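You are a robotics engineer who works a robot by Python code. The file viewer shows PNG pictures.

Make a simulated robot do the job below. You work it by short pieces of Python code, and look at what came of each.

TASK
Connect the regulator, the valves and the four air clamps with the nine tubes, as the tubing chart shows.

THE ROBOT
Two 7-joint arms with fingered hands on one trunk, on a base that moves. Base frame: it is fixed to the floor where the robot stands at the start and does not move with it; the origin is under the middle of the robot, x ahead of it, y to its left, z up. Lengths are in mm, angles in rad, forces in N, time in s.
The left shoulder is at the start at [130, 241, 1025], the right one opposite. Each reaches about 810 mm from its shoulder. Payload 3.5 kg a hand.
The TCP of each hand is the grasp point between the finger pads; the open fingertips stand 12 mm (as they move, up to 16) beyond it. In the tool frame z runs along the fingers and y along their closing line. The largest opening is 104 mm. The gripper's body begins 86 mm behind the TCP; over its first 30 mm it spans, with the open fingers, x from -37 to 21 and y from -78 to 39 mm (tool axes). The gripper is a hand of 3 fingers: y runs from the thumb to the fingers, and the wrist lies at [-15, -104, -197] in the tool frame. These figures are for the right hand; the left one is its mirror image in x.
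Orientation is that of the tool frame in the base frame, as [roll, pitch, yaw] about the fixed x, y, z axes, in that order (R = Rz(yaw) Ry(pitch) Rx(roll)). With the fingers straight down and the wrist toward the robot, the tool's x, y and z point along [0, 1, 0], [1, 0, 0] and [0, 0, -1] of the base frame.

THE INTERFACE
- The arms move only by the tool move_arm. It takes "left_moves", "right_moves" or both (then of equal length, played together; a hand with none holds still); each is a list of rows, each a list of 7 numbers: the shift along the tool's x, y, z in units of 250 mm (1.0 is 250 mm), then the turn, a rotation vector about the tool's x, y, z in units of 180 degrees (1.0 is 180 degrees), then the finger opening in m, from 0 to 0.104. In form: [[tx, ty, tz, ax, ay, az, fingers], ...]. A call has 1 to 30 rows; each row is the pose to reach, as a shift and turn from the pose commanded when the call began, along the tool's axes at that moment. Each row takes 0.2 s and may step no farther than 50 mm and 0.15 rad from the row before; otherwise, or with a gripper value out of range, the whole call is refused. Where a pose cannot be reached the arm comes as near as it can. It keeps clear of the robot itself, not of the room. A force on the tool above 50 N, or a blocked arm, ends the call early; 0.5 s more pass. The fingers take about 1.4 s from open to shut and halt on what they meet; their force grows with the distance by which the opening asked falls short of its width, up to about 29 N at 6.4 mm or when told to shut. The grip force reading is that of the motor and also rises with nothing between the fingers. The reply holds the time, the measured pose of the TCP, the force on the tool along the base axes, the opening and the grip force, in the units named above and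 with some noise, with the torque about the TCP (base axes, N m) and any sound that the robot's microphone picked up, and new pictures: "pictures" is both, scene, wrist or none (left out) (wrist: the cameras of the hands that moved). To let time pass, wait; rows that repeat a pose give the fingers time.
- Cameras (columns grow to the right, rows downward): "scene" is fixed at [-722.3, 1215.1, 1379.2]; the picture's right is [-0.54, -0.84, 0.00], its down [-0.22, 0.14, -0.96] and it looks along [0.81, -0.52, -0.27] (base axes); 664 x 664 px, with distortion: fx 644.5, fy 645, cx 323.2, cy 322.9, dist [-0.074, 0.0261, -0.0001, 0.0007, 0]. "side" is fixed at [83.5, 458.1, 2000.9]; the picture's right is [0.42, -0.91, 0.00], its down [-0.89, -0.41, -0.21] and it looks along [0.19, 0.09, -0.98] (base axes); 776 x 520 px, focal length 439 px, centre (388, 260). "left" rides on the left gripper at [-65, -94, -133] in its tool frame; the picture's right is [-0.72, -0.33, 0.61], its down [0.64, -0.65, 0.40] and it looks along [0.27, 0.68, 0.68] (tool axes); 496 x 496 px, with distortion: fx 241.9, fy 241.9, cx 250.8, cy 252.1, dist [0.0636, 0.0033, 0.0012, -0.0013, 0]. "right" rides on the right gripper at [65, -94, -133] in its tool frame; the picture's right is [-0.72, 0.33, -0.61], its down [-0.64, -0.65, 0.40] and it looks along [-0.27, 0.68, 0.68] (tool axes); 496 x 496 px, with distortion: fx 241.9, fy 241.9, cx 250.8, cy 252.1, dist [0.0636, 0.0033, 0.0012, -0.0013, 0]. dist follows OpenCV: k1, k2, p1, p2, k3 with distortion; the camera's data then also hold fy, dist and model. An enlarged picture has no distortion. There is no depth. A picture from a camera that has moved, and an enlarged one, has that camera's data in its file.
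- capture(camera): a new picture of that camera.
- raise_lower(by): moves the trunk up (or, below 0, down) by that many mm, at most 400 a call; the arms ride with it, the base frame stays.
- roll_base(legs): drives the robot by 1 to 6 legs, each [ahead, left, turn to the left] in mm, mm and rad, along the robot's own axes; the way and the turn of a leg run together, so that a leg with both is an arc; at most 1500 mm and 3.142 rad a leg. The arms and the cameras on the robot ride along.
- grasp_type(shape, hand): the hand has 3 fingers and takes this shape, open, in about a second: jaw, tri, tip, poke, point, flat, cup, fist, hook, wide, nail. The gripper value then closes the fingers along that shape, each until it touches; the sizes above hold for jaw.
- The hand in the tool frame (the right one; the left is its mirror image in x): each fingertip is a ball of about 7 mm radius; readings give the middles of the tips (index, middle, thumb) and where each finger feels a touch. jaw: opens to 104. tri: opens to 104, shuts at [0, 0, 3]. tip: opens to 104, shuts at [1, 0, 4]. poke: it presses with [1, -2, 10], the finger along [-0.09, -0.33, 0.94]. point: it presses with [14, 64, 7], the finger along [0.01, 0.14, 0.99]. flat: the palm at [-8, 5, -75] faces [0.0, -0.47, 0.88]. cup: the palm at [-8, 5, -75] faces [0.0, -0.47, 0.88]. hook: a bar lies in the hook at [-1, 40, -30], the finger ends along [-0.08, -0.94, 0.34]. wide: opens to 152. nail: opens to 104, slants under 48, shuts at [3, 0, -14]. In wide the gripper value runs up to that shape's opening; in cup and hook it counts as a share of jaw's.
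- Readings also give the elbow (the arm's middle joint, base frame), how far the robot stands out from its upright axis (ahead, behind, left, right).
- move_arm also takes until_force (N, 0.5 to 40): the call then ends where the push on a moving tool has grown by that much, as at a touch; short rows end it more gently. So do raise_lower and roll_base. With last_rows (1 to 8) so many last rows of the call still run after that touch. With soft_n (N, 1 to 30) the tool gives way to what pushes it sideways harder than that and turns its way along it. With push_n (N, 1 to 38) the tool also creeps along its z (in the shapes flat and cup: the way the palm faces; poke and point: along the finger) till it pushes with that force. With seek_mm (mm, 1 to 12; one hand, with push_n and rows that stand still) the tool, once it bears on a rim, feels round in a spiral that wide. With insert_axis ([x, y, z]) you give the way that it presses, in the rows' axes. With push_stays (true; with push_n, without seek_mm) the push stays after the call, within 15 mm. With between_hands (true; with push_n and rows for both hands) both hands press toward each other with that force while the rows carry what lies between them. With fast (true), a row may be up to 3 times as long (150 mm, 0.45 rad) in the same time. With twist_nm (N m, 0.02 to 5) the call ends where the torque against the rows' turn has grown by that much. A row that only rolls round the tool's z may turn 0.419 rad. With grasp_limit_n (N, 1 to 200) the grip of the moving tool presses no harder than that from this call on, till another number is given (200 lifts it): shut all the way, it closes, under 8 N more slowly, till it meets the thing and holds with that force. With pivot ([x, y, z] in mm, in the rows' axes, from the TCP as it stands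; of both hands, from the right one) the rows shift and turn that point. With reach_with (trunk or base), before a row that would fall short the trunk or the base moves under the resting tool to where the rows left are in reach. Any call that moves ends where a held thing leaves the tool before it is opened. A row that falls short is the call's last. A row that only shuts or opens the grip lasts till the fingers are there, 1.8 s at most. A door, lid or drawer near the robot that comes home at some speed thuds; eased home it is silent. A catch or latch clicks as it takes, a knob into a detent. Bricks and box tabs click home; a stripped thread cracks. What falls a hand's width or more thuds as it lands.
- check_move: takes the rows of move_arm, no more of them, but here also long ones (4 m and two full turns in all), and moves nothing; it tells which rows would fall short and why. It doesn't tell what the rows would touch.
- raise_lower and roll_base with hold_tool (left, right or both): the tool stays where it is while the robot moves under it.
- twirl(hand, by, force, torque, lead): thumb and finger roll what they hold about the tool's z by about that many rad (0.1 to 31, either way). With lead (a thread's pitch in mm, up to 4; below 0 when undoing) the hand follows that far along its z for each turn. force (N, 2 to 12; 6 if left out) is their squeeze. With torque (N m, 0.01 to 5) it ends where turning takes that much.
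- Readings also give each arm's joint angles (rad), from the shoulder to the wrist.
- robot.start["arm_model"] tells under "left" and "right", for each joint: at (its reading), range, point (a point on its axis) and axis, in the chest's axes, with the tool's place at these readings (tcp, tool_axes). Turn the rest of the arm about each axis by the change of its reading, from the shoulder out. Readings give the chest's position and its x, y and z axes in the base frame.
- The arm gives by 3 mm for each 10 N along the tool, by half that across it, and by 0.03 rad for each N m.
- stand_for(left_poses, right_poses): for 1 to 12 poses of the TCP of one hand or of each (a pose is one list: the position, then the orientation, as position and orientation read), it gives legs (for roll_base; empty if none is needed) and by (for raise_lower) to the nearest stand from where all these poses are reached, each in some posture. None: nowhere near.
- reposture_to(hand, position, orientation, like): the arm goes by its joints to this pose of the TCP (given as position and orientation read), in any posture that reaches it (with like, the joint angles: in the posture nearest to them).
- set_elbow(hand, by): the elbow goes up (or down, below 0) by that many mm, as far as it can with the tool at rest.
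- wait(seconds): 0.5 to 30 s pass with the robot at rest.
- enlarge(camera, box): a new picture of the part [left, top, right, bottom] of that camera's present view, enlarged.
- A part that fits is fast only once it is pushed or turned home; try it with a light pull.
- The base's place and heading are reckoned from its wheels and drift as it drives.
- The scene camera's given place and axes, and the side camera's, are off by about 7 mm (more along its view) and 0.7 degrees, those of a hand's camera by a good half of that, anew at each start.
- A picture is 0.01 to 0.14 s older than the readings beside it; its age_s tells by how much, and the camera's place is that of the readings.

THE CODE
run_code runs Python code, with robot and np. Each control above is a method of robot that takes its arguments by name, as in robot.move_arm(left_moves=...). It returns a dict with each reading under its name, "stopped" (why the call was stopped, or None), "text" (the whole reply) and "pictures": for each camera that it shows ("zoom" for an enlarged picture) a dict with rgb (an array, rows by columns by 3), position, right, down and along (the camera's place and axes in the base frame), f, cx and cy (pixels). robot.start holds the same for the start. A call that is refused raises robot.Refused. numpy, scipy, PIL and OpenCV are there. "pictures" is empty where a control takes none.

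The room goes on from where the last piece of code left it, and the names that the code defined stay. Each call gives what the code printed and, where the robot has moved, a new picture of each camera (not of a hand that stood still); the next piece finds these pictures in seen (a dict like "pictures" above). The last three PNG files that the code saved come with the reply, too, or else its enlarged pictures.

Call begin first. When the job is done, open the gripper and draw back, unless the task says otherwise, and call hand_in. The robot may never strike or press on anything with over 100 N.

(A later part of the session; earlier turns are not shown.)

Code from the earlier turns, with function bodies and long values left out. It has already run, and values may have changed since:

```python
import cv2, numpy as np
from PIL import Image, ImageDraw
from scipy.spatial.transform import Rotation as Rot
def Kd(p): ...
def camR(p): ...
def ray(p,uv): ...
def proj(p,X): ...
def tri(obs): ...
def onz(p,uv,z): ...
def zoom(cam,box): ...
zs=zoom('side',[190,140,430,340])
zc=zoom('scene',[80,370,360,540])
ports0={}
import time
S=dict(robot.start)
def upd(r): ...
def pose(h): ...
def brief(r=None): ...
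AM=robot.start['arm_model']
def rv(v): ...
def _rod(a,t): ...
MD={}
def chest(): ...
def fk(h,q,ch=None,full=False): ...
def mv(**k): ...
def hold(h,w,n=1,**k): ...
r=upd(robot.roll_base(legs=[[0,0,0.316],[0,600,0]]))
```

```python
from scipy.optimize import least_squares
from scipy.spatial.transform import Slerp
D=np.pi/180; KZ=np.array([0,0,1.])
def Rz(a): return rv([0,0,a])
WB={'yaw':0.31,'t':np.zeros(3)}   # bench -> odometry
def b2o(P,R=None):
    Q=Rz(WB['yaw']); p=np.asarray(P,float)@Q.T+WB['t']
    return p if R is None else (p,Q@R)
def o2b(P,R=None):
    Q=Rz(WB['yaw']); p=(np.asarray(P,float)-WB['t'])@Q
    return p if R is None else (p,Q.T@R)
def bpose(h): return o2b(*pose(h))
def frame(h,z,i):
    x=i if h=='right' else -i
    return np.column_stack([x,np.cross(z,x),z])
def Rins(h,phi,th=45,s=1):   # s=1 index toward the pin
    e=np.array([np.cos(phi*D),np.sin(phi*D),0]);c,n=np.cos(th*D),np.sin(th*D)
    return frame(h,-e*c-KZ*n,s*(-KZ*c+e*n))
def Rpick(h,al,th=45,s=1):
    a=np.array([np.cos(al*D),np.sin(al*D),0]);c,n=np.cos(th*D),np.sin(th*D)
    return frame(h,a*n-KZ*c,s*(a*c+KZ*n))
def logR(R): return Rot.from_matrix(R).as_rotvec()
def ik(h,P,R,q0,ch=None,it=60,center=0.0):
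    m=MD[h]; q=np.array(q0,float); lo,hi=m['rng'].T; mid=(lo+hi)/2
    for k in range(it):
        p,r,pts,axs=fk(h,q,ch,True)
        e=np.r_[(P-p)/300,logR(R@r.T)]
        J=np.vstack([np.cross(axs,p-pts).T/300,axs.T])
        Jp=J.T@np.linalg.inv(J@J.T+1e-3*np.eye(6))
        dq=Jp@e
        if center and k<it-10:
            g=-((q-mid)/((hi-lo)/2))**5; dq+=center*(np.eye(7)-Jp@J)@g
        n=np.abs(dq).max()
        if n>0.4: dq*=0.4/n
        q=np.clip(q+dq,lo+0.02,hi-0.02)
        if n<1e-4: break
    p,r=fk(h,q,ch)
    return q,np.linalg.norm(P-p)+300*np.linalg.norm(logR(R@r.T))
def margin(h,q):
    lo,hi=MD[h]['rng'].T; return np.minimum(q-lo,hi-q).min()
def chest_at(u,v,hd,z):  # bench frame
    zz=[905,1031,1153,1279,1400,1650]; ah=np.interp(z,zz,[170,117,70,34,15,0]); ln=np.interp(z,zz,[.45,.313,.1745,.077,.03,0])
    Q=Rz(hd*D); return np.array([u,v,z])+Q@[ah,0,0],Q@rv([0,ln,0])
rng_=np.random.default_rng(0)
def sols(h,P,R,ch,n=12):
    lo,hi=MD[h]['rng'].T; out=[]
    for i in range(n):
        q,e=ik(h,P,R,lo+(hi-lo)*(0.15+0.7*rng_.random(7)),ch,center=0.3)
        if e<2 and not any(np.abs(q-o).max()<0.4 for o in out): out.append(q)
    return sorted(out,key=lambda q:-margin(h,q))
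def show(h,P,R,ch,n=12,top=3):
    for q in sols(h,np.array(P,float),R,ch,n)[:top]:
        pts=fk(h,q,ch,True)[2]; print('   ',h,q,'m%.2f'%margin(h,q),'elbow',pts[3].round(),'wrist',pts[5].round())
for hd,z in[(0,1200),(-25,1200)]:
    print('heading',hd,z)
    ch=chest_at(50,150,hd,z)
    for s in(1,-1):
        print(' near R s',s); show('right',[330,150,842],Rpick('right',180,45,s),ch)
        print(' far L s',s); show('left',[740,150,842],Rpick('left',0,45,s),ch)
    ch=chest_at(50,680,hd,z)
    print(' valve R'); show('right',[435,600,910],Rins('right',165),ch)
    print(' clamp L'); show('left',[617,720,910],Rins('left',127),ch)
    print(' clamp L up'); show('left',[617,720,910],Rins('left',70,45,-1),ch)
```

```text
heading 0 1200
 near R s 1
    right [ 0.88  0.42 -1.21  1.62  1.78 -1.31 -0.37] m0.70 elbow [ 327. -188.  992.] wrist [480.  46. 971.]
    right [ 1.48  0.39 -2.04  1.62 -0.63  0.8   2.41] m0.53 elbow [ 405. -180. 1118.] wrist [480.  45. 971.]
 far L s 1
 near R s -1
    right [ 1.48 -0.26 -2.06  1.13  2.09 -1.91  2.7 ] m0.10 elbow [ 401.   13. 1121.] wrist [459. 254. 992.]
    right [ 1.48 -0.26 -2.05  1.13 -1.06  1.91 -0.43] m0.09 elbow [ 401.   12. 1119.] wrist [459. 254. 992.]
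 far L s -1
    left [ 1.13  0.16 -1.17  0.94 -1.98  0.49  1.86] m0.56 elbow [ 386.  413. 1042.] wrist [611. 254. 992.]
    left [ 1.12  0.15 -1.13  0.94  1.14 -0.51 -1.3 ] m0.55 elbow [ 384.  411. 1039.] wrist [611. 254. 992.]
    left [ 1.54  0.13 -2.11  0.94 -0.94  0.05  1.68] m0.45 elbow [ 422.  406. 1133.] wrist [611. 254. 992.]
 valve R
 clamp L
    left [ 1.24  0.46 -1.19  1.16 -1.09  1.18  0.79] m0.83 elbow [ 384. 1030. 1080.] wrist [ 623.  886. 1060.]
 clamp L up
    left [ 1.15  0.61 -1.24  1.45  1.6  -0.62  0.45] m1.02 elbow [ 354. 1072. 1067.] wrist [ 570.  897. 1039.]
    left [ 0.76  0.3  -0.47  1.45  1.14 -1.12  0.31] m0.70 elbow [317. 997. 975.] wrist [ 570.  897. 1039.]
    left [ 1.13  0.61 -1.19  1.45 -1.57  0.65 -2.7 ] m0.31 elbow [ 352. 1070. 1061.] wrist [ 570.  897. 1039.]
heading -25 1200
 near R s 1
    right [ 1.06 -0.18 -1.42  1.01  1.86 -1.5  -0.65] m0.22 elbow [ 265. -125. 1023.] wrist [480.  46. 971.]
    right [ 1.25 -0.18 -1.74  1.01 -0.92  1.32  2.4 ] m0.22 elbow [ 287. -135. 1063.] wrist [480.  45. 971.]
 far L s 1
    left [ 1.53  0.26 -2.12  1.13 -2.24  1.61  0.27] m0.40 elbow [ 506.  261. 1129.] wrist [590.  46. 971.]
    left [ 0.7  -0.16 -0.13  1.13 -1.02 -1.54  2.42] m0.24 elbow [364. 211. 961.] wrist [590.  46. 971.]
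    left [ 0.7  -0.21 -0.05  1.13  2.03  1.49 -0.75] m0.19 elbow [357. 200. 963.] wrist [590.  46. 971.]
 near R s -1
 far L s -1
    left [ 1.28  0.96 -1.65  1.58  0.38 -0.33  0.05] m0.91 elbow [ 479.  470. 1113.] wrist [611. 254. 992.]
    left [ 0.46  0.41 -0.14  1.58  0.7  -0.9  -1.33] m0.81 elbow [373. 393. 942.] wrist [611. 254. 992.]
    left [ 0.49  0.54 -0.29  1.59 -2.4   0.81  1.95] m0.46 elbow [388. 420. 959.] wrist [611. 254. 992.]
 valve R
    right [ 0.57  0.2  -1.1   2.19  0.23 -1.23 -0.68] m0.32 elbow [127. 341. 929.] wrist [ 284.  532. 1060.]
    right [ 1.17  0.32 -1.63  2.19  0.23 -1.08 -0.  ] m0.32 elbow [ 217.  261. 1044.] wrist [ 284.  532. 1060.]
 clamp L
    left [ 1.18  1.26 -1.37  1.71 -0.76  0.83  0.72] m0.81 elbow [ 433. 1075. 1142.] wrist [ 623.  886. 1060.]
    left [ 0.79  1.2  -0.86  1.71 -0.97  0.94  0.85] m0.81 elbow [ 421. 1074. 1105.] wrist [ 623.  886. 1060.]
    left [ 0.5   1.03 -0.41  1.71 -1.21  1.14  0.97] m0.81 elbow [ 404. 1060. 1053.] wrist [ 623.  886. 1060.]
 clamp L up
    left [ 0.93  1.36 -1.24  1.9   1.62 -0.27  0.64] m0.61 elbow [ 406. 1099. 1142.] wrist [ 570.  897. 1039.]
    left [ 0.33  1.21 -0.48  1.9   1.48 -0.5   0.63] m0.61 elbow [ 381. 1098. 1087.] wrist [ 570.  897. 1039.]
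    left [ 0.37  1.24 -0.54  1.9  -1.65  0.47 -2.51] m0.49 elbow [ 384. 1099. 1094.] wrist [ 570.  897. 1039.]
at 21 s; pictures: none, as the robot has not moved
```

```python
sc=robot.start['pictures']['scene']; sd=robot.start['pictures']['side']
for n,a,b in [('chartTL',(11,245),(203,13)),('chartTR',(192,222),(407,35)),('chartBR',(235,352),(397,149)),('chartBL',(62,407),(238,132)),
 ('bench FL',(190,590),(187,299)),('bench FR',(519,372),(578,347)),('bench BR',(333,333),(585,140))]:
    X,e=tri([(sc,a),(sd,b)]); print(n,o2b(X),e[0].round())
for n,a,b in [('knob',(87,306),(160,149)),('armA',(124,240),(288,62)),('armAtop',(118,225),(289,47)),('armD',(415,131),(596,97))]:
    X,e=tri([(zc,a),(zs,b)]); print(n,o2b(X),e[0].round())
print('leg FR foot',o2b(onz(sc,(478,655),0)),'leg BR foot',o2b(onz(sc,(455,478),0)),'side legs',o2b(onz(sd,(489,343),0)),o2b(onz(sd,(278,318),0)))
for z in(150,200,250,300): print(z,'shelf corner',o2b(onz(sc,(419,538),z)),'base rim',o2b(onz(sd,(424,412),z)))
for k in ports0: print(k,o2b(ports0[k]),end='; ')
```

```text
chartTL [ 848.68  866.94 1217.79] 10.0
chartTR [ 850.97  446.2  1217.27] 7.0
chartBR [733.07 444.28 933.22] 13.0
chartBL [730.95 866.26 935.14] 11.0
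bench FL [282.8  952.58 825.78] 16.0
bench FR [282.93 -84.91 836.69] 16.0
bench BR [877.45 -87.28 830.35] 14.0
knob [550.33 875.97 922.08] 12.0
armA [664.1  772.03 904.15] 13.0
armAtop [675.66 769.92 913.56] 14.0
armD [663.72 454.38 906.45] 13.0
leg FR foot [285.75 -33.99   0.  ] leg BR foot [ 833.95 -900.11    0.  ] side legs [321.42 -32.66   0.  ] [314.59 925.28   0.  ]
150 shelf corner [ 606.54 -224.29  150.  ] base rim [  9.65 239.01 150.  ]
200 shelf corner [ 568.96 -159.13  200.  ] base rim [ 15.32 243.66 200.  ]
250 shelf corner [531.39 -93.97 250.  ] base rim [ 20.98 248.3  250.  ]
300 shelf corner [493.81 -28.82 300.  ] base rim [ 26.64 252.94 300.  ]
OUT [498.57 876.63 890.55]; IN [413.17 735.56 892.81]; Ar [618.32 770.48 889.21]; Ab [571.41 770.91 890.91]; Br [617.6  665.08 889.86]; Bb [571.86 665.13 890.81]; Cr [617.65 560.24 891.46]; Cb [571.55 560.28 891.81]; Dr [616.98 454.33 891.96]; Db [571.77 453.98 891.83]; 1r [435.33 684.54 892.1 ]; 1b [389.41 684.9  892.75]; 2r [435.16 640.04 892.92]; 2b [389.89 639.15 892.8 ]; 3r [435.54 595.02 893.41]; 3b [390.09 594.3  893.52]; 4r [434.89 549.92 893.43]; 4b [389.59 549.63 893.74];
at 21 s; pictures: none, as the robot has not moved
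```

```python
def bchest():
    return o2b(*chest())
def spheres(h,q,ch):
    P,R,pts,axs=fk(h,q,ch,True); s=1 if h=='right' else -1
    L=[(pts[1]+(pts[3]-pts[1])*t,58) for t in(0.4,0.7,1)]+[(pts[3]+(pts[5]-pts[3])*t,50) for t in(.25,.5,.75,1)]
    for x,y,z,r in[(-15,-71,-153,42),(-8,-35,-110,36),(-5,5,-85,28),(65,-94,-133,26),(0,-40,-70,20),(-5,25,-45,22),(0,-25,-35,14)]:
        L.append((P+R@[s*x,y,z],r))
    return np.array([l[0] for l in L]),np.array([l[1] for l in L],float)
def boxd(X,lo,hi):
    d=np.maximum(np.array(lo)-X,X-np.array(hi)); return np.linalg.norm(np.maximum(d,0),axis=1)+np.minimum(d.max(1),0)
def envd(X):
    d=[boxd(X,[283,-88,0],[880,2500,836]),boxd(X,[335,515,0],[460,770,892]),boxd(X,[520,425,0],[690,800,892]),boxd(X,[655,440,0],[690,785,918]),boxd(X,[420,845,0],[580,905,925]),boxd(X,[700,430,0],[880,880,935]),890-X[:,0]]
    t=np.array([118,0,283.]);t/=np.linalg.norm(t); n=np.array([t[2],0,-t[0]]); Y=X-[732,0,934]
    d.append(boxd(np.column_stack([Y@t,Y[:,1],Y@n]),[0,444,0],[307,868,60]))
    return np.min(d,0)
def clear(h,q,ch):
    X,r=spheres(h,q,ch); return (envd(X)-r).min()
def chestd(h,q,ch):
    X,r=spheres(h,q,ch); Y=(X-ch[0])@ch[1]
    return (np.minimum(boxd(Y,[-100,-130,-300],[90,130,30])-40,boxd(Y,[0,-60,200],[40,60,230])-70)-r)[1:].min()
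def armd(ql,qr,ch):
    X,r=spheres('left',ql,ch);Y,s=spheres('right',qr,ch)
    return (np.linalg.norm(X[:,None]-Y[None],axis=2)-r[:,None]-s[None]).min()
def Q(h): return np.array(S[h+'_joint angles'],float)
def best(h,P,R,ch=None,n=14,top=3,pr=True):
    ch=ch or bchest(); out=[]
    for q in sols(h,np.array(P,float),R,ch,n):
        c=clear(h,q,ch);d=chestd(h,q,ch); out.append((min(margin(h,q),0.6)*100+min(c,60)+min(d,40),q,c,d))
    out.sort(key=lambda o:-o[0])
    if pr:
        for o in out[:top]: print('   ',h,o[1],'m%.2f c%.0f ch%.0f'%(margin(h,o[1]),o[2],o[3]),'elbow',fk(h,o[1],ch,True)[2][3].round())
    return [o[1] for o in out]
def repo(h,P,R,like=None):
    p,r=b2o(np.array(P,float),R); k=dict(hand=h,position=list(map(float,p)),orientation=list(map(float,Rot.from_matrix(r).as_euler('xyz'))))
    if like is not None: k['like']=list(map(float,like))
    return upd(robot.reposture_to(**k))
r=upd(robot.roll_base(legs=[[45,0,0]])); r=upd(robot.raise_lower(by=-60)); brief(r); print(bchest())
best('left',[480,800,1100],Rins('left',120,60,-1));best('right',[480,450,1100],Rins('right',-120,60,-1))
best('left',[480,800,1100],Rins('left',200,60,1));best('right',[480,450,1100],Rins('right',-200,60,1));
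```

```text
t 24.2 stopped None base [-146.0, 595.8, 0.31]
  left [79.3, 1117.0, 1320.7] [-3.141, 0.003, 1.879] F [-0.1, 0.8, -0.6] w 103.8 g 0.1 q [0.412, 1.998, 0.407, 1.754, 1.97, -1.52, 0.333]
  right [331.8, 764.6, 1387.8] [3.14, 0.001, 1.879] F [-0.5, 0.3, -0.1] w 103.8 g 0.0 q [2.217, -0.168, -0.831, 0.833, 0.922, -2.014, 0.803]
(array([  86.75,  611.06, 1220.7 ]), array([[ 0.99,  0.  ,  0.12],
       [-0.  ,  1.  , -0.  ],
       [-0.12,  0.  ,  0.99]]))
    left [-0.44  2.14  0.67  2.4   1.3  -0.59  0.12] m0.11 c193 ch124 elbow [ 220. 1096. 1358.]
    left [ 1.37  1.11 -0.96  2.4   1.25 -1.23 -0.12] m0.11 c193 ch124 elbow [ 259. 1112. 1187.]
    left [ 1.    0.88 -0.49  2.4  -1.97  1.54  2.9 ] m0.10 c193 ch124 elbow [ 279. 1075. 1109.]
    right [-0.53  2.23  0.77  2.4   1.21 -0.62  0.28] m0.11 c230 ch110 elbow [ 243.  145. 1367.]
    right [ 1.37  0.99 -0.95  2.4   1.18 -1.32 -0.05] m0.11 c230 ch110 elbow [ 288.  132. 1176.]
at 24 s; pictures: scene, right, left, side
```

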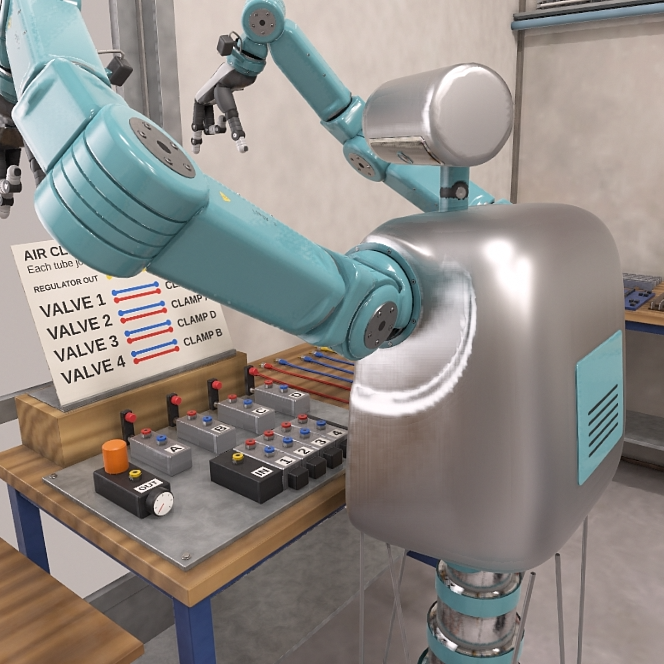

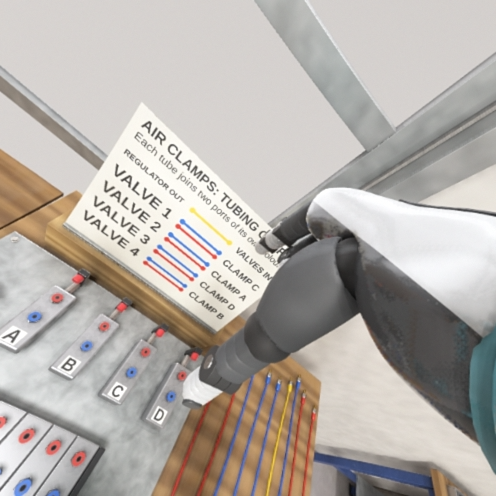

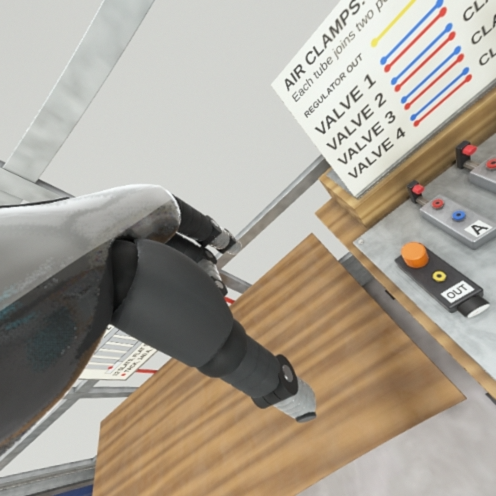

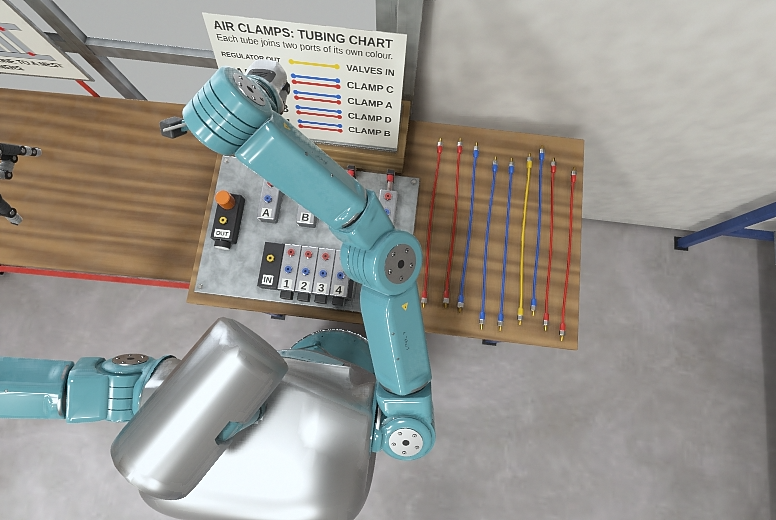

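```python
WID={'left':104,'right':104}
def interp(P0,R0,wps,step=35,astep=0.11):
    out=[]
    for P1,R1 in wps:
        w=logR(R0.T@R1); n=max(1,int(np.ceil(max(np.linalg.norm(P1-P0)/step,np.linalg.norm(w)/astep))))
        out+=[(P0+(P1-P0)*t,R0@rv(w*t)) for t in np.arange(1,n+1)/n]; P0,R0=P1,R1
    return out
def rows_(P0,R0,ps,w):
    return [list(map(float,np.r_[R0.T@(P-P0)/250,logR(R0.T@R)/np.pi,w/1000])) for P,R in ps]
def resamp(h,wps,n=None,step=35,astep=0.11):
    P0,R0=bpose(h); ks=[(P0,R0)]+[(np.array(P,float),R if R is not None else R0) for P,R in wps]
    c=np.r_[0,np.cumsum([max(np.linalg.norm(b[0]-a[0])/step,np.linalg.norm(logR(a[1].T@b[1]))/astep,1e-3) for a,b in zip(ks,ks[1:])])]
    if n is None: return int(np.ceil(c[-1]))
    out=[]
    for t in np.arange(1,n+1)/n*c[-1]:
        i=min(np.searchsorted(c,t-1e-9)-1,len(ks)-2); f=(t-c[i])/(c[i+1]-c[i]); a,b=ks[i],ks[i+1]
        out.append((a[0]+(b[0]-a[0])*f,a[1]@rv(logR(a[1].T@b[1])*f)))
    return out
def plan(wp,step=35,astep=0.11):
    n=max(resamp(h,w,None,step,astep) for h,w in wp.items())
    return n,{h:resamp(h,w,n,step,astep) for h,w in wp.items()}
def simpath(wp):
    n,ps=plan(wp); ch=bchest(); q={h:Q(h) for h in('left','right')}; res={h:[9,999,999,0] for h in wp}; ad=999
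    for i in range(n):
        for h in wp:
            q[h],e=ik(h,*ps[h][i],q[h],ch,it=15,center=0.05); o=res[h]
            res[h]=[min(o[0],margin(h,q[h])),min(o[1],clear(h,q[h],ch)),min(o[2],chestd(h,q[h],ch)),max(o[3],e)]
        ad=min(ad,armd(q['left'],q['right'],ch))
    for h in wp: print('  sim',h,'marg %.2f clear %.0f chest %.0f err %.1f'%tuple(res[h]),q[h])
    print('  arms %.0f rows %d'%(ad,n)); return res,ad
def chk(wp):
    n,ps=plan(wp,70,0.25)
    r=robot.check_move(**{h+'_moves':rows_(*bpose(h),ps[h],WID[h]) for h in wp}); return r
def go(wp,step=35,astep=0.11,tol=6,**k):
    n,ps=plan(wp,step,astep); i=0
    while i<n:
        m=min(24,n-i)
        r=mv(**{h+'_moves':rows_(*bpose(h),ps[h][i:i+m],WID[h]) for h in wp},**k); i+=m
        if r['stopped']: print('STOPPED',r['stopped']); return False
        for h in wp:
            P,R=bpose(h); e=np.linalg.norm(P-ps[h][i-1][0]); a=np.linalg.norm(logR(R.T@ps[h][i-1][1]))
            if e>tol or a>0.05: print('SHORT',h,e,a,r['text'][-400:] if e>15 else ''); return False
    return True
def g1(h,P,R=None,**k): return go({h:[(P,R)]},**k)
def st(hs=('left','right')):
    ch=bchest()
    for h in hs:
        P,R=bpose(h); print(h,P.round(1),'F',S[h+'_contact_force'],'w',S[h+'_width'],'g',S[h+'_grip_force'],'q',Q(h),'m%.2f c%.0f'%(margin(h,Q(h)),clear(h,Q(h),ch)))
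wp={'left':[([540,860,1080],Rins('left',100,75,-1))],'right':[([540,420,1080],Rins('right',-100,75,-1))]}
simpath(wp); print(chk(wp)['text'])
a=robot.capture(camera='left'); print(a.keys()); print(a['text'][:300]); print(robot.capture(camera='left')['pictures']['left']['position'],a['pictures']['left']['position'])
```

```text
sim left marg 0.33 clear 175 chest 186 err 0.0 [-0.44  2.24  0.49  2.15  1.29 -0.69  1.53]
  sim right marg 0.02 clear 206 chest 68 err 6.7 [ 1.61  0.99 -1.3   2.17  1.07 -1.39  1.43]
  arms 266 rows 11
every row is in reach
left fingertips at the last pose, as now bent (base frame): [[305.0, 1012.0, 1077.0], [239.0, 1001.0, 1122.0], [200.0, 956.0, 1077.0]]
right fingertips at the last pose, as now bent (base frame): [[444.0, 574.0, 1077.0], [385.0, 544.0, 1122.0], [327.0, 557.0, 1077.0]]
dict_keys(['stopped', 'text', 'taken', 'pictures'])
taken
[   7.6 1026.3 1452. ] [   7.6 1026.3 1452. ]
at 24 s; pictures: scene, side
```

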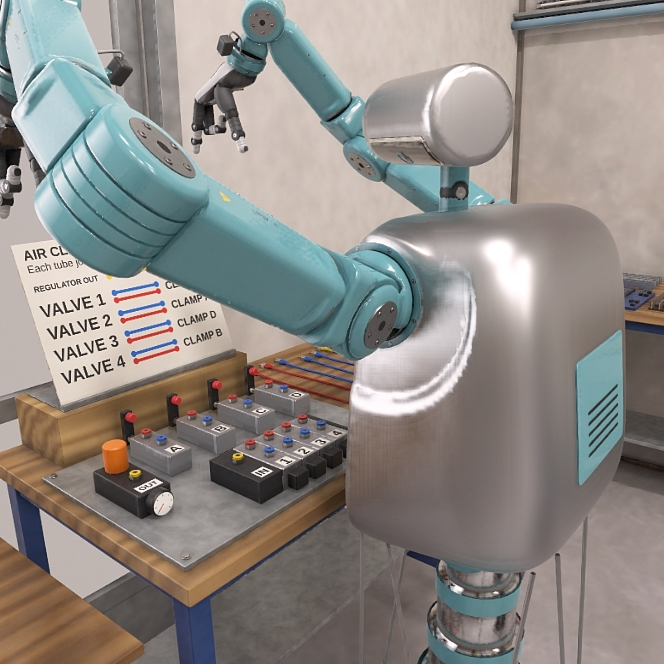

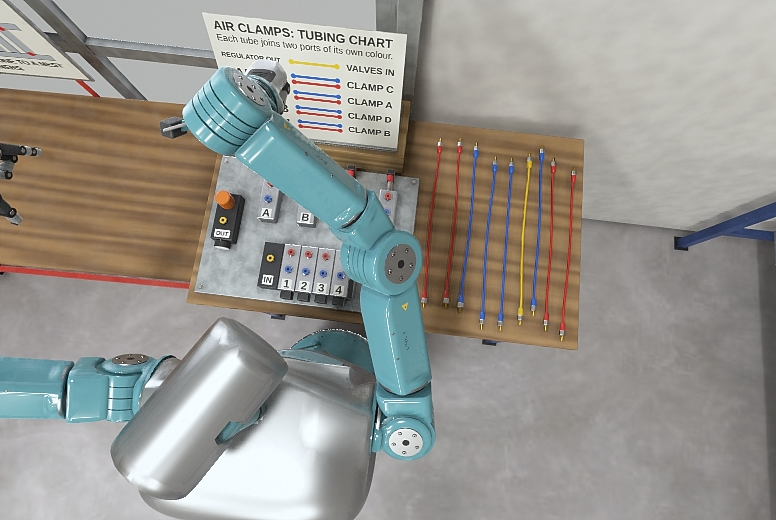

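```python
print(go(wp)); st()
for i in range(4):
    r=upd(robot.wait(seconds=0.5)); p=robot.capture(camera='left')['pictures']['left']
    P,R=pose('left'); print(P,np.array(S['left_orientation'])*1000,R.T@(p['position']-P),(camR(p)@R)[2]*1000, S['left_joint angles'])
```

```text
True
left [ 540.5  859.7 1080.4] F [-1.1, -0.3, 0.6] w 103.8 g 0.0 q [-0.4   2.28  0.44  2.15  1.33 -0.65  1.53] m0.29 c176
right [ 541.4  418.2 1079.3] F [0.6, 0.2, 0.6] w 103.8 g 0.0 q [ 1.64  1.   -1.32  2.16  1.08 -1.38  1.43] m0.35 c204
[ 252.3  983.7 1080.3] [-3137.   262.  2057.] [ -63.74  -95.74 -133.11] [268.15 683.22 679.2 ] [-0.394, 2.278, 0.438, 2.15, 1.328, -0.649, 1.532]
[ 252.3  983.6 1080.4] [-3137.   262.  2057.] [ -63.79  -95.65 -133.1 ] [268.24 683.26 679.12] [-0.394, 2.278, 0.438, 2.15, 1.328, -0.649, 1.532]
[ 252.3  983.6 1080.4] [-3137.   262.  2057.] [ -63.76  -95.65 -133.  ] [268.32 683.17 679.18] [-0.394, 2.278, 0.438, 2.15, 1.328, -0.649, 1.532]
[ 252.3  983.6 1080.3] [-3137.   260.  2057.] [ -63.52  -95.65 -133.23] [267.   683.18 679.69] [-0.394, 2.278, 0.438, 2.15, 1.328, -0.649, 1.532]
at 29 s; pictures: scene, right, left, side
```

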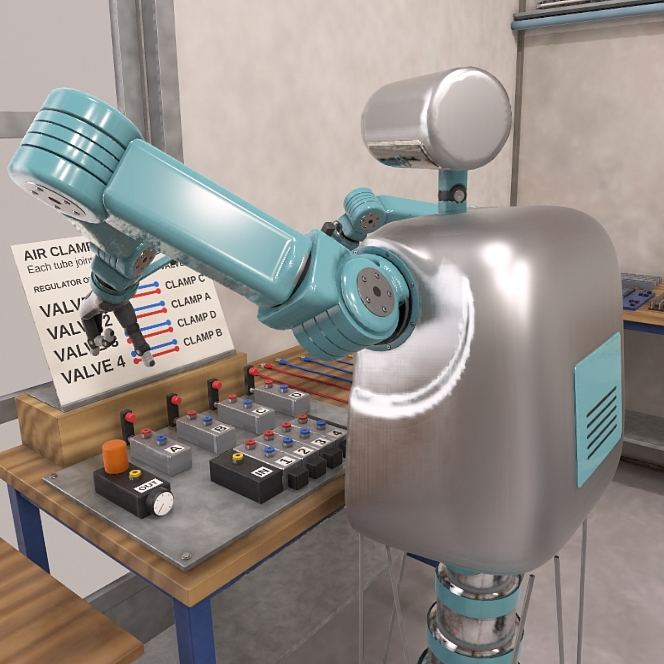

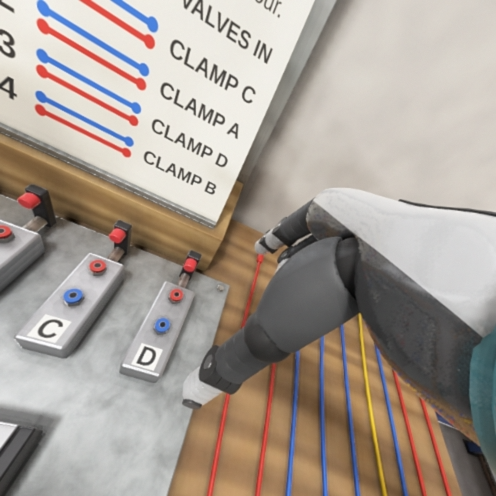

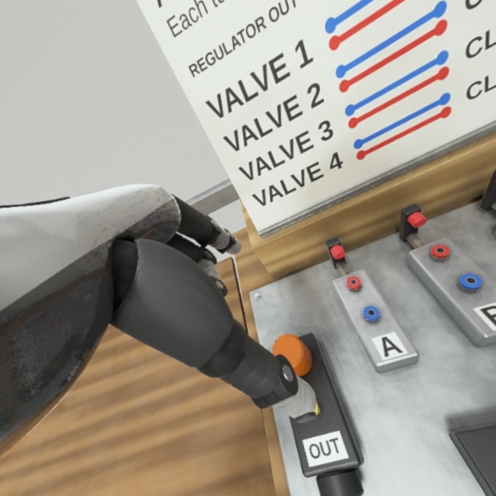

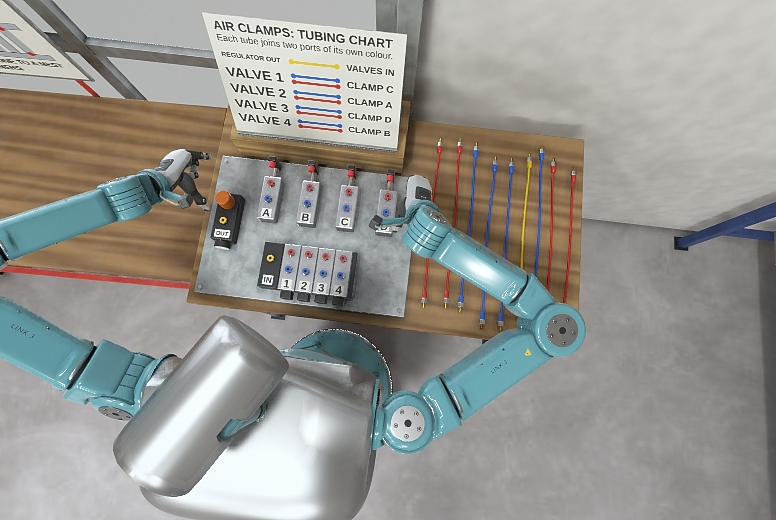

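```python
from scipy import ndimage as ndi
PORT={k:o2b(v) for k,v in ports0.items()}
def colof(k): return 'y' if k in('IN','OUT') else k[1]
def cmask(rgb,c):
    hsv=cv2.cvtColor(cv2.GaussianBlur(np.ascontiguousarray(rgb),(0,0),1.0),cv2.COLOR_RGB2HSV); H,Sa,V=[hsv[...,i].astype(int) for i in range(3)]
    if c=='r': return ((H<7)|(H>170))&(Sa>95)&(V>70)
    if c=='b': return (H>100)&(H<125)&(Sa>95)&(V>70)
    if c=='y': return (H>20)&(H<35)&(Sa>110)&(V>130)
def zat(cam,p,X,half=42):
    uv=proj(p,X)[0]; Hh,W=p['rgb'].shape[:2]
    if (np.array(X)-p['position'])@p['along']<20 or not(4<uv[0]<W-4 and 4<uv[1]<Hh-4): return None
    c=np.clip(uv,half,[W-half,Hh-half]).round(); return zoom(cam,[c[0]-half,c[1]-half,c[0]+half,c[1]+half])
def findport(z,X,c,tol=14):
    m=cmask(z['rgb'],c); ho=ndi.binary_fill_holes(m)&~m; lab,n=ndi.label(ho); uv=proj(z,X)[0]
    d=np.array(X)-z['position']; sc_=z['f']/(d@z['along']); ex=np.pi*(4*sc_)**2*abs(d[2])/np.linalg.norm(d); b=None
    for i in range(1,n+1):
        ys,xs=np.nonzero(lab==i)
        if not 0.35*ex<len(xs)<2.2*ex: continue
        ce=np.array([xs.mean(),ys.mean()]); e=np.linalg.norm(ce-uv)/sc_
        if e<tol and (b is None or e<b[0]): b=(e,ce,len(xs)/ex)
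    return b
def cap(cam): return robot.capture(camera=cam)['pictures'][cam]
def nopics(): Image.new('RGB',(8,8)).save('blank.png')
def sheet(ims,name='s.png',cols=3,size=330):
    ims=[Image.fromarray(np.ascontiguousarray(i)) if not isinstance(i,Image.Image) else i for i in ims]
    ims=[i.resize((size,int(size*i.height/i.width)),Image.LANCZOS) for i in ims]; hh=max(i.height for i in ims); cols=min(cols,len(ims))
    o=Image.new('RGB',(size*cols,hh*((len(ims)+cols-1)//cols)))
    for k,i in enumerate(ims): o.paste(i,(size*(k%cols),hh*(k//cols)))
    o.save(name)
def mark(z,pts,col=(0,255,0),r=5):
    im=np.ascontiguousarray(z['rgb'] if isinstance(z,dict) else z).copy()
    for u in np.array(pts).reshape(-1,2): cv2.drawMarker(im,(int(round(u[0])),int(round(u[1]))),col,cv2.MARKER_CROSS,2*r,1)
    return im
ims=[]
for cam in('left','right'):
    p=cap(cam)
    for k in PORT:
        z=zat(cam,p,b2o(PORT[k]))
        if z is None: continue
        b=findport(z,b2o(PORT[k]),colof(k)); print(cam,k,b, z['f'],z['cx'],z['cy'],np.abs(z['along']-p['along']).max())
        if b: ims.append(mark(mark(z,b[1]),proj(z,b2o(PORT[k])),(255,255,255)))
sheet(ims[:6])
```

```text
left OUT None 1459.0 -124.2 -631.1 0.0
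left Ar (np.float64(4.798064137777748), array([236.62, 234.92]), np.float64(1.3500644680127187)) 1441.5 -368.2 60.1 0.0
left Ab (np.float64(3.2430823301771037), array([241.  , 239.33]), np.float64(1.4038433000929569)) 1452.2 -468.8 -115.8 0.0
left Br (np.float64(6.901752718847351), array([261.07, 219.52]), np.float64(1.5295480006155124)) 1461.7 -845.5 231.5 0.0
left Bb (np.float64(5.942645018182891), array([344.55, 223.57]), np.float64(1.642202723248936)) 1474.1 -935.0 60.5 0.0
right Br None 1475.4 1455.7 320.0 0.0
right Cr (np.float64(10.752767694701346), array([211.32, 213.26]), np.float64(1.3374999103825218)) 1452.2 1107.2 137.3 0.0
right Cb (np.float64(11.25492617252792), array([202.53, 204.4 ]), np.float64(1.4243351246323623)) 1464.4 1240.1 -44.5 0.0
right Dr (np.float64(9.409392345876464), array([219.86, 220.65]), np.float64(1.1980362413040286)) 1442.9 658.4 -28.4 0.0
right Db (np.float64(9.943781707744987), array([213.33, 216.66]), np.float64(1.2711605583978416)) 1453.6 735.6 -211.1 0.0
at 29 s; pictures: s.png
```

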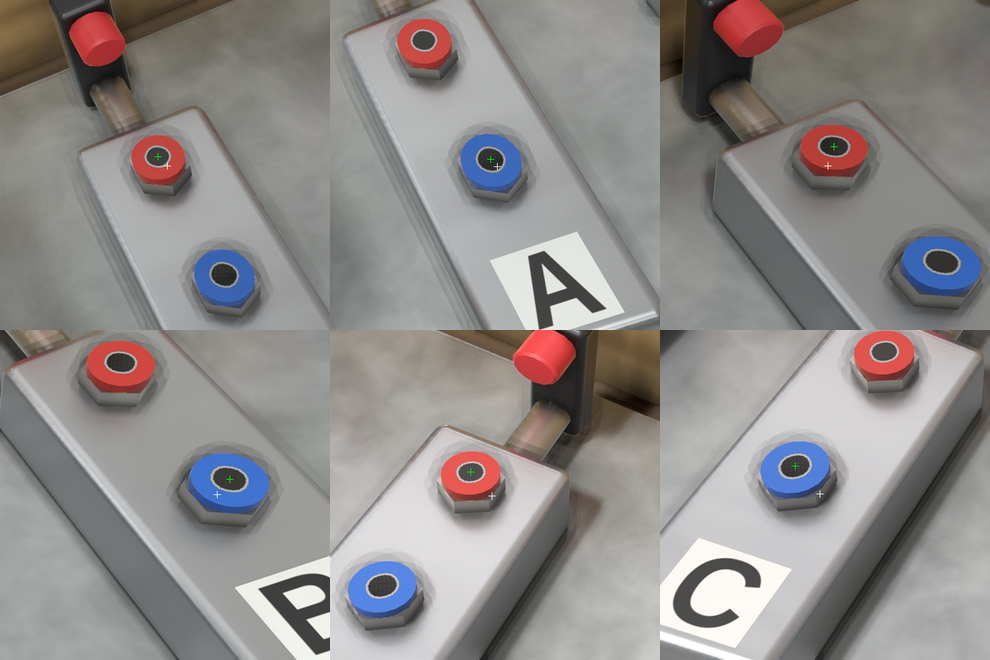

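```python
CAM0={}
for h in('left','right'):
    p=cap(h);P,R=pose(h); CAM0[h]=(R.T@(p['position']-P),camR(p)@R); print(h,CAM0[h])
def simcam(h,P,R):
    p=dict(robot.start['pictures'][h]); t,C=CAM0[h]; p['position']=P+R@t; p['right'],p['down'],p['along']=C@R.T; return p
def nvis(h,P,R):
    p=simcam(h,P,R); X=np.array(list(PORT.values())); uv=proj(p,X); u=uv[:,0] if h=='left' else 496-uv[:,0]; v=uv[:,1]
    ok=((X-p['position'])@p['along']>50)&(u>10)&(u<485)&(v>10)&(v<485)&~((u<270)&(v>175)&(v<420))&~((u<330)&(v>330)&(v<430))
    return ok.sum()
OBS=[]
def collect(h):
    upd(robot.wait(seconds=0.5)); p=cap(h); P,R=pose(h); o=[]
    for k in PORT:
        z=zat(h,p,b2o(PORT[k]))
        if z is None: continue
        b=findport(z,b2o(PORT[k]),colof(k),18)
        if b: o.append((k,(b[1]-[z['cx'],z['cy']])/z['f']))
    OBS.append(dict(h=h,P=P,R=R,cp=p['position'],cR=camR(p),o=o,q=Q(h))); print(h,len(o),R.T@(p['position']-P),logR(camR(p)@R@CAM0[h][1].T)*1000)
def randview(h,minrot=0.45):
    s=1 if h=='left' else -1; ch=bchest(); P0,R0=bpose(h); oth='right' if h=='left' else 'left'
    for t in range(3000):
        R=Rins(h,s*rng_.uniform(30,190),rng_.uniform(45,100),-1)@rv([rng_.uniform(-0.1,0.9),0,0])
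        P=np.array([rng_.uniform(400,620),620+s*rng_.uniform(-100,220),rng_.uniform(990,1090)])
        a=np.linalg.norm(logR(R0.T@R))
        if not minrot<a<1.2 or nvis(h,P,R)<8: continue
        q=Q(h); ok=True
        for pp,rr in interp(P0,R0,[(P,R)],60,0.2):
            q,e=ik(h,pp,rr,q,ch,it=12,center=0.05)
            if e>3 or margin(h,q)<0.12 or clear(h,q,ch)<70 or chestd(h,q,ch)<30 or armd(*((q,Q(oth)) if h=='left' else (Q(oth),q)),ch)<60: ok=False;break
        if ok: return P,R
g1('right',[520,300,1100])
t0=time.time()
for i in range(8):
    v=randview('left')
    if v is None: print('none'); continue
    if not g1('left',*v): break
    collect('left')
print(time.time()-t0); st(); nopics()
```

```text
left (array([ -63.52,  -95.65, -133.23]), array([[-0.72, -0.33,  0.61],
       [ 0.64, -0.65,  0.4 ],
       [ 0.27,  0.68,  0.68]]))
right (array([  63.87,  -92.69, -130.4 ]), array([[-0.72,  0.33, -0.61],
       [-0.64, -0.65,  0.4 ],
       [-0.27,  0.68,  0.68]]))
left 16 [ -65.1   -95.76 -133.68] [-0.03  1.74  0.07]
left 15 [ -63.13  -95.75 -132.74] [ 0.65  2.77 -2.9 ]
left 17 [ -65.24  -94.84 -132.63] [-0.4   3.72  1.83]
left 13 [ -66.31  -95.53 -131.86] [-0.08  3.04 -0.24]
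left 16 [ -64.69  -95.25 -132.13] [-0.07  2.34 -0.16]
left 15 [ -65.8   -95.2  -132.08] [ 1.1   1.39 -2.64]
left 16 [ -65.17  -94.66 -132.27] [-0.82  3.   -1.35]
left 17 [ -63.73  -95.41 -131.9 ] [0.26 2.34 2.97]
79.02923965454102
left [ 430.   821.3 1042.7] F [0.0, 0.0, 0.3] w 103.8 g 0.1 q [-0.46  1.86  0.39  2.21  2.05 -0.64  0.94] m0.31 c108
right [ 517.9  300.5 1099. ] F [0.3, 0.7, 0.6] w 103.8 g 0.0 q [ 1.66  1.37 -1.29  2.15  1.3  -1.23  1.08] m0.36 c260
at 50 s; pictures: scene, right, left, side, blank.png
```

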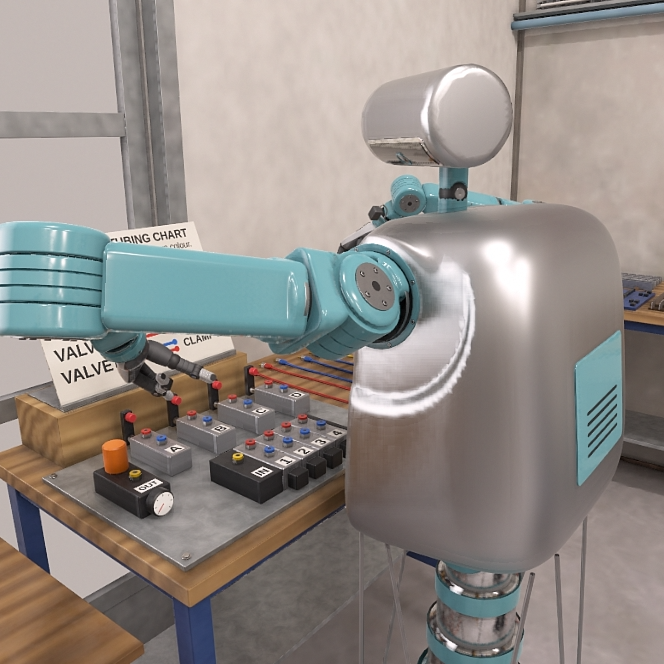

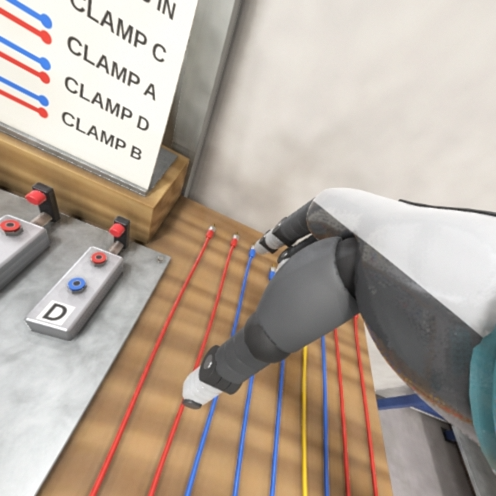

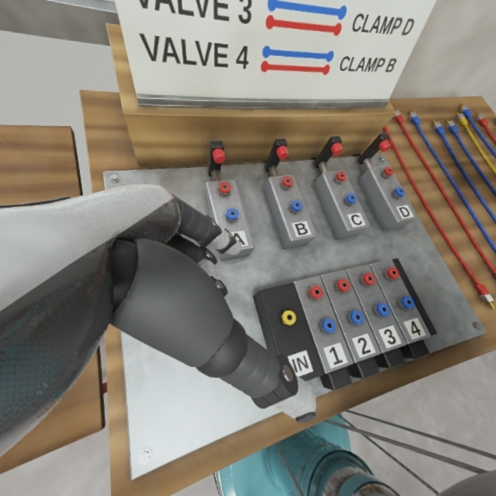

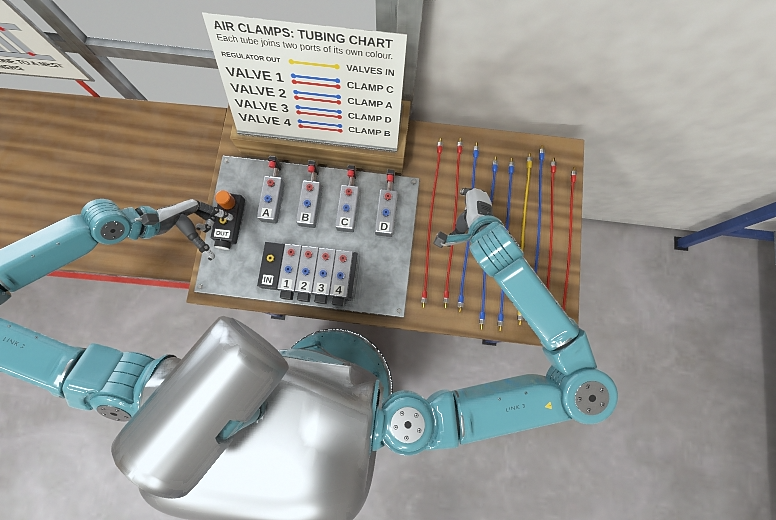

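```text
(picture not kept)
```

```python
g1('left',[500,930,1100],Rins('left',100,75,-1))
for i in range(8):
    v=randview('right')
    if v is None: print('none'); continue
    if not g1('right',*v): break
    collect('right')
KEYS=list(PORT)
def fit(mode,OBS):
    X0=np.array([b2o(PORT[k]) for k in KEYS])
    def res(x):
        X=X0+x[12:].reshape(-1,3); out=[]
        for ob in OBS:
            d=x[:6] if ob['h']=='left' else x[6:12]
            if mode=='cam': C,c=ob['cR'],ob['cp']
            else: t,C0=CAM0[ob['h']]; C=C0@ob['R'].T; c=ob['P']+ob['R']@t
            c=c+C.T@d[:3]; C=rv(d[3:]/1000)@C
            for k,xy in ob['o']:
                Y=C@(X[KEYS.index(k)]-c); out+=list((Y[:2]/Y[2]-xy)*Y[2])
        return np.array(out)
    s=least_squares(res,np.zeros(12+3*len(KEYS)),loss='soft_l1',f_scale=1.0); r=res(s.x)
    print(mode,'rms',np.sqrt((r**2).mean()),'med',np.median(abs(r)),s.x[:6],s.x[6:12]); return s.x,X0+s.x[12:].reshape(-1,3)
xc,Xc=fit('cam',OBS); xt,Xt=fit('tcp',OBS)
for k,a,b in zip(KEYS,Xc,Xt): print(k,o2b(a),o2b(b))
nopics()
```

```text
right 12 [  65.34  -92.32 -132.63] [-0.78  0.41  2.27]
right 16 [  65.21  -93.7  -131.49] [-1.35 -1.22  1.79]
right 8 [  65.49  -94.61 -130.97] [ 2.15 -0.27  1.85]
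right 12 [  65.84  -93.25 -132.7 ] [-1.56  0.86  0.04]
right 13 [  63.98  -94.1  -132.04] [-1.46 -1.09 -1.96]
right 15 [  64.14  -93.13 -132.73] [ 0.17  0.16 -1.26]
right 15 [  65.19  -93.18 -132.46] [-1.23  2.54 -0.98]
right 14 [  63.04  -95.46 -132.88] [-0.57  2.42 -2.34]
cam rms 0.6005480868010861 med 0.4150888345584888 [ 2.26  1.12 11.23 -1.08  3.17 -5.3 ] [  4.83   6.     1.57 -16.46   7.9    2.28]
tcp rms 0.5144183639588111 med 0.3194990583201589 [  2.33  -4.57  10.63   7.92   4.3  -11.74] [  5.94   3.29  -1.3  -12.94   9.26  -1.22]
OUT [500.72 881.47 901.56] [502.05 882.3  901.94]
IN [415.48 740.89 901.58] [416.51 740.92 903.27]
Ar [618.69 776.32 901.17] [619.48 775.53 902.73]
Ab [573.54 776.   901.68] [574.47 775.57 903.11]
Br [618.59 671.26 901.29] [619.15 670.76 902.47]
Bb [573.48 671.1  901.56] [574.23 670.78 902.81]
Cr [618.31 566.48 901.61] [619.04 565.81 901.9 ]
Cb [573.58 566.17 901.37] [574.   565.96 902.24]
Dr [617.96 462.62 902.16] [619.1  460.6  900.94]
Db [574.05 460.65 900.95] [573.05 462.33 902.67]
1r [437.58 690.87 901.09] [438.4  690.99 903.01]
1b [392.5  690.86 901.31] [393.42 691.03 903.13]
2r [437.54 645.89 901.31] [438.29 646.01 902.88]
2b [392.55 645.69 901.06] [393.3  646.1  903.16]
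3r [437.6  600.91 901.31] [438.16 601.06 902.73]
3b [392.71 600.68 901.14] [393.17 601.2  903.1 ]
4r [437.63 555.94 901.39] [438.06 556.14 902.58]
4b [392.69 555.5  901.04] [393.02 556.27 902.95]
at 72 s; pictures: scene, right, left, side, blank.png
```

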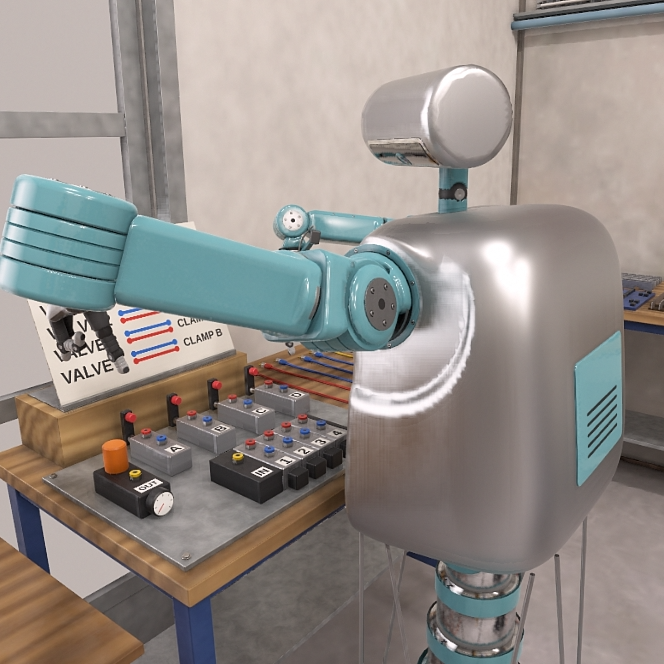

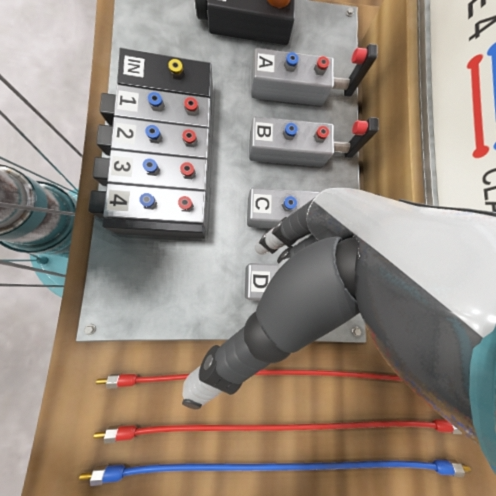

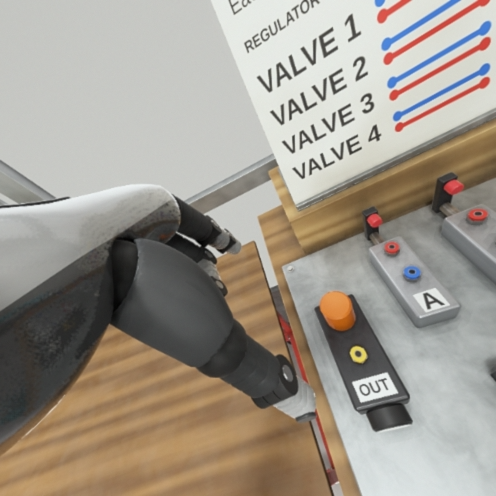

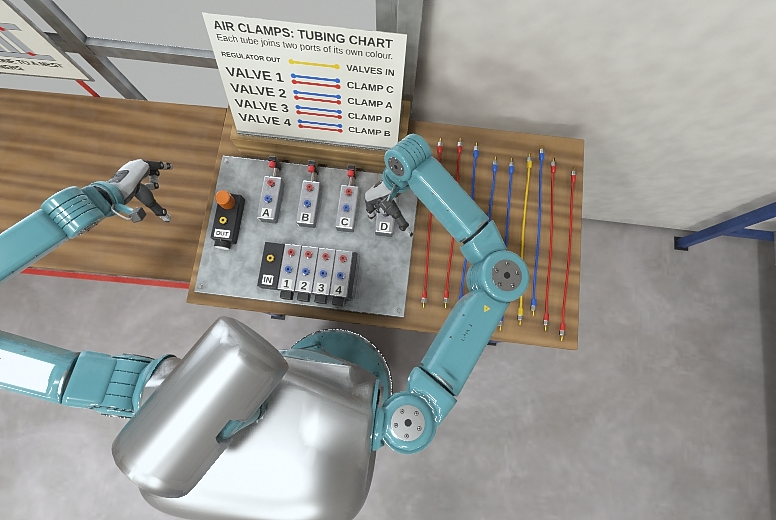

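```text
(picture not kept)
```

```python
NOM={}
for h in('left','right'):
    obs=[o for o in OBS if o['h']==h]; s=-1 if h=='left' else 1
    NOM[h]=(np.array([65.*s,-94,-133]),Rot.from_matrix([o['cR']@o['R'] for o in obs]).mean().as_matrix())
    print(h,np.mean([o['R'].T@(o['cp']-o['P']) for o in obs],0),NOM[h][1].round(4).tolist())
def grid(g):
    d={}
    for i,c in enumerate('ABCD'): d[c+'r']=[437.5+g[0],646+g[1]+105*(1-i),902]; d[c+'b']=[392.5+g[0],646+g[1]+105*(1-i),902]
    for i,c in enumerate('1234'): d[c+'r']=[437.5,691-45*i,902]; d[c+'b']=[392.5,691-45*i,902]
    d['IN']=[415,741+g[2],902]; d['OUT']=[501+g[3],882+g[4],902+g[5]]
    return {k:np.array(v,float) for k,v in d.items()}
def fused(ob):
    t,C0=NOM[ob['h']]; R2=C0.T@ob['cR']; R2=R2.T; P2=ob['cp']-R2@t
    return ob['P'],ob['R'],P2,R2
def fit2(wc,usef=True):
    n=len(OBS)
    def res(x):
        G=grid(x[18:24]+[181,25,0,0,0,0]); Qw=Rz(0.31+x[27]/1000); out=[]
        for j,ob in enumerate(OBS):
            d=x[:9] if ob['h']=='left' else x[9:18]; e=x[28+6*j:34+6*j]
            P1,R1,P2,R2=fused(ob); P=P1+(P2-P1)*wc+e[:3]; R=rv(e[3:]/1000)@R1@rv(logR(R1.T@R2)*wc)
            t,C0=NOM[ob['h']]; c=P+R@(t+C0.T@d[:3]); C=rv(d[3:6]/1000)@C0@R.T
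            X=np.array([G[k] for k,_ in ob['o']]); xy=np.array([a for _,a in ob['o']])
            X=(X-[500,650,902])@Qw.T+Rz(0.31)@[500,650,902]+x[24:27]
            Y=(X-c)@C.T; out+=list(((Y[:,:2]/Y[:,2:]*(1+d[6]/1000)+d[7:9]/1000-xy)*Y[:,2:]).ravel()/0.06)
        m=len(out)
        out+=list((x[28:].reshape(-1,6)/[.6,.6,.6,1.5,1.5,1.5]).ravel())+list(np.r_[x[6:9],x[15:18]]/(20 if usef else 0.01))
        res.m=m
        return np.array(out)
    s=least_squares(res,np.zeros(28+6*n),loss='soft_l1',f_scale=2.0); r=res(s.x)
    print('wc',wc,'cost',s.cost,'img med',np.median(abs(r[:res.m]))*0.06,'pose rms',s.x[28:].reshape(-1,6).std(0)); print('  L',s.x[:9],'R',s.x[9:18]); print('  g',s.x[18:24],'W',s.x[24:28]); return s.x
for wc in(0,0.5,1): xx=fit2(wc)
xx=fit2(0.5,False)
```

```text
left [ -64.9   -95.3  -132.41] [[-0.7188, -0.3262, 0.6139], [0.6411, -0.6526, 0.4039], [0.2689, 0.684, 0.6782]]
right [  64.78  -93.72 -132.24] [[-0.7193, 0.326, -0.6135], [-0.6406, -0.653, 0.404], [-0.269, 0.6836, 0.6785]]
wc 0 cost 234.99326720262502 img med 0.020206374812185287 pose rms [0.41 0.42 0.45 0.9  0.89 1.05]
  L [ 1.85  1.56 10.46 -1.67  2.43 -9.38 -0.49 -0.82  0.2 ] R [  3.51   4.11   1.53 -11.72   4.54   0.29  -0.87  -1.66   0.21]
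  g [ 0.01  0.01 -0.05 -0.54 -0.79 -0.06] W [ 0.53  0.31  0.2  -3.01]
wc 0.5 cost 227.50316853909166 img med 0.020745136485258213 pose rms [0.32 0.38 0.44 0.62 0.63 0.73]
  L [ 1.63  1.2  10.89 -1.53  2.81 -8.6  -0.39 -0.88  0.19] R [  3.56   4.     1.55 -11.74   4.82   1.08  -1.14  -1.75   0.36]
  g [ 0.01  0.01 -0.05 -0.54 -0.79 -0.07] W [ 0.49  0.38 -0.13 -2.12]
wc 1 cost 243.1547417233441 img med 0.02085317412498013 pose rms [0.52 0.71 0.57 0.64 0.88 1.09]
  L [ 1.44  0.9  11.22 -1.39  3.19 -7.79 -0.3  -0.93  0.18] R [  3.5    4.     1.45 -11.8    5.13   1.93  -1.37  -1.82   0.47]
  g [ 0.01  0.01 -0.05 -0.54 -0.79 -0.07] W [ 0.32  0.48 -0.44 -1.18]
wc 0.5 cost 234.47177547577724 img med 0.018848372998189318 pose rms [0.32 0.38 0.44 0.64 0.61 0.72]
  L [ 1.79  1.23 10.7  -1.81  2.46 -8.71 -0.   -0.   -0.  ] R [  3.79   3.9    0.94 -11.77   3.92   0.95   0.    -0.    -0.  ]
  g [ 0.03  0.04 -0.06 -0.52 -0.88 -0.05] W [ 0.42  0.4  -0.04 -2.21]
at 72 s; pictures: none, as the robot has not moved
```

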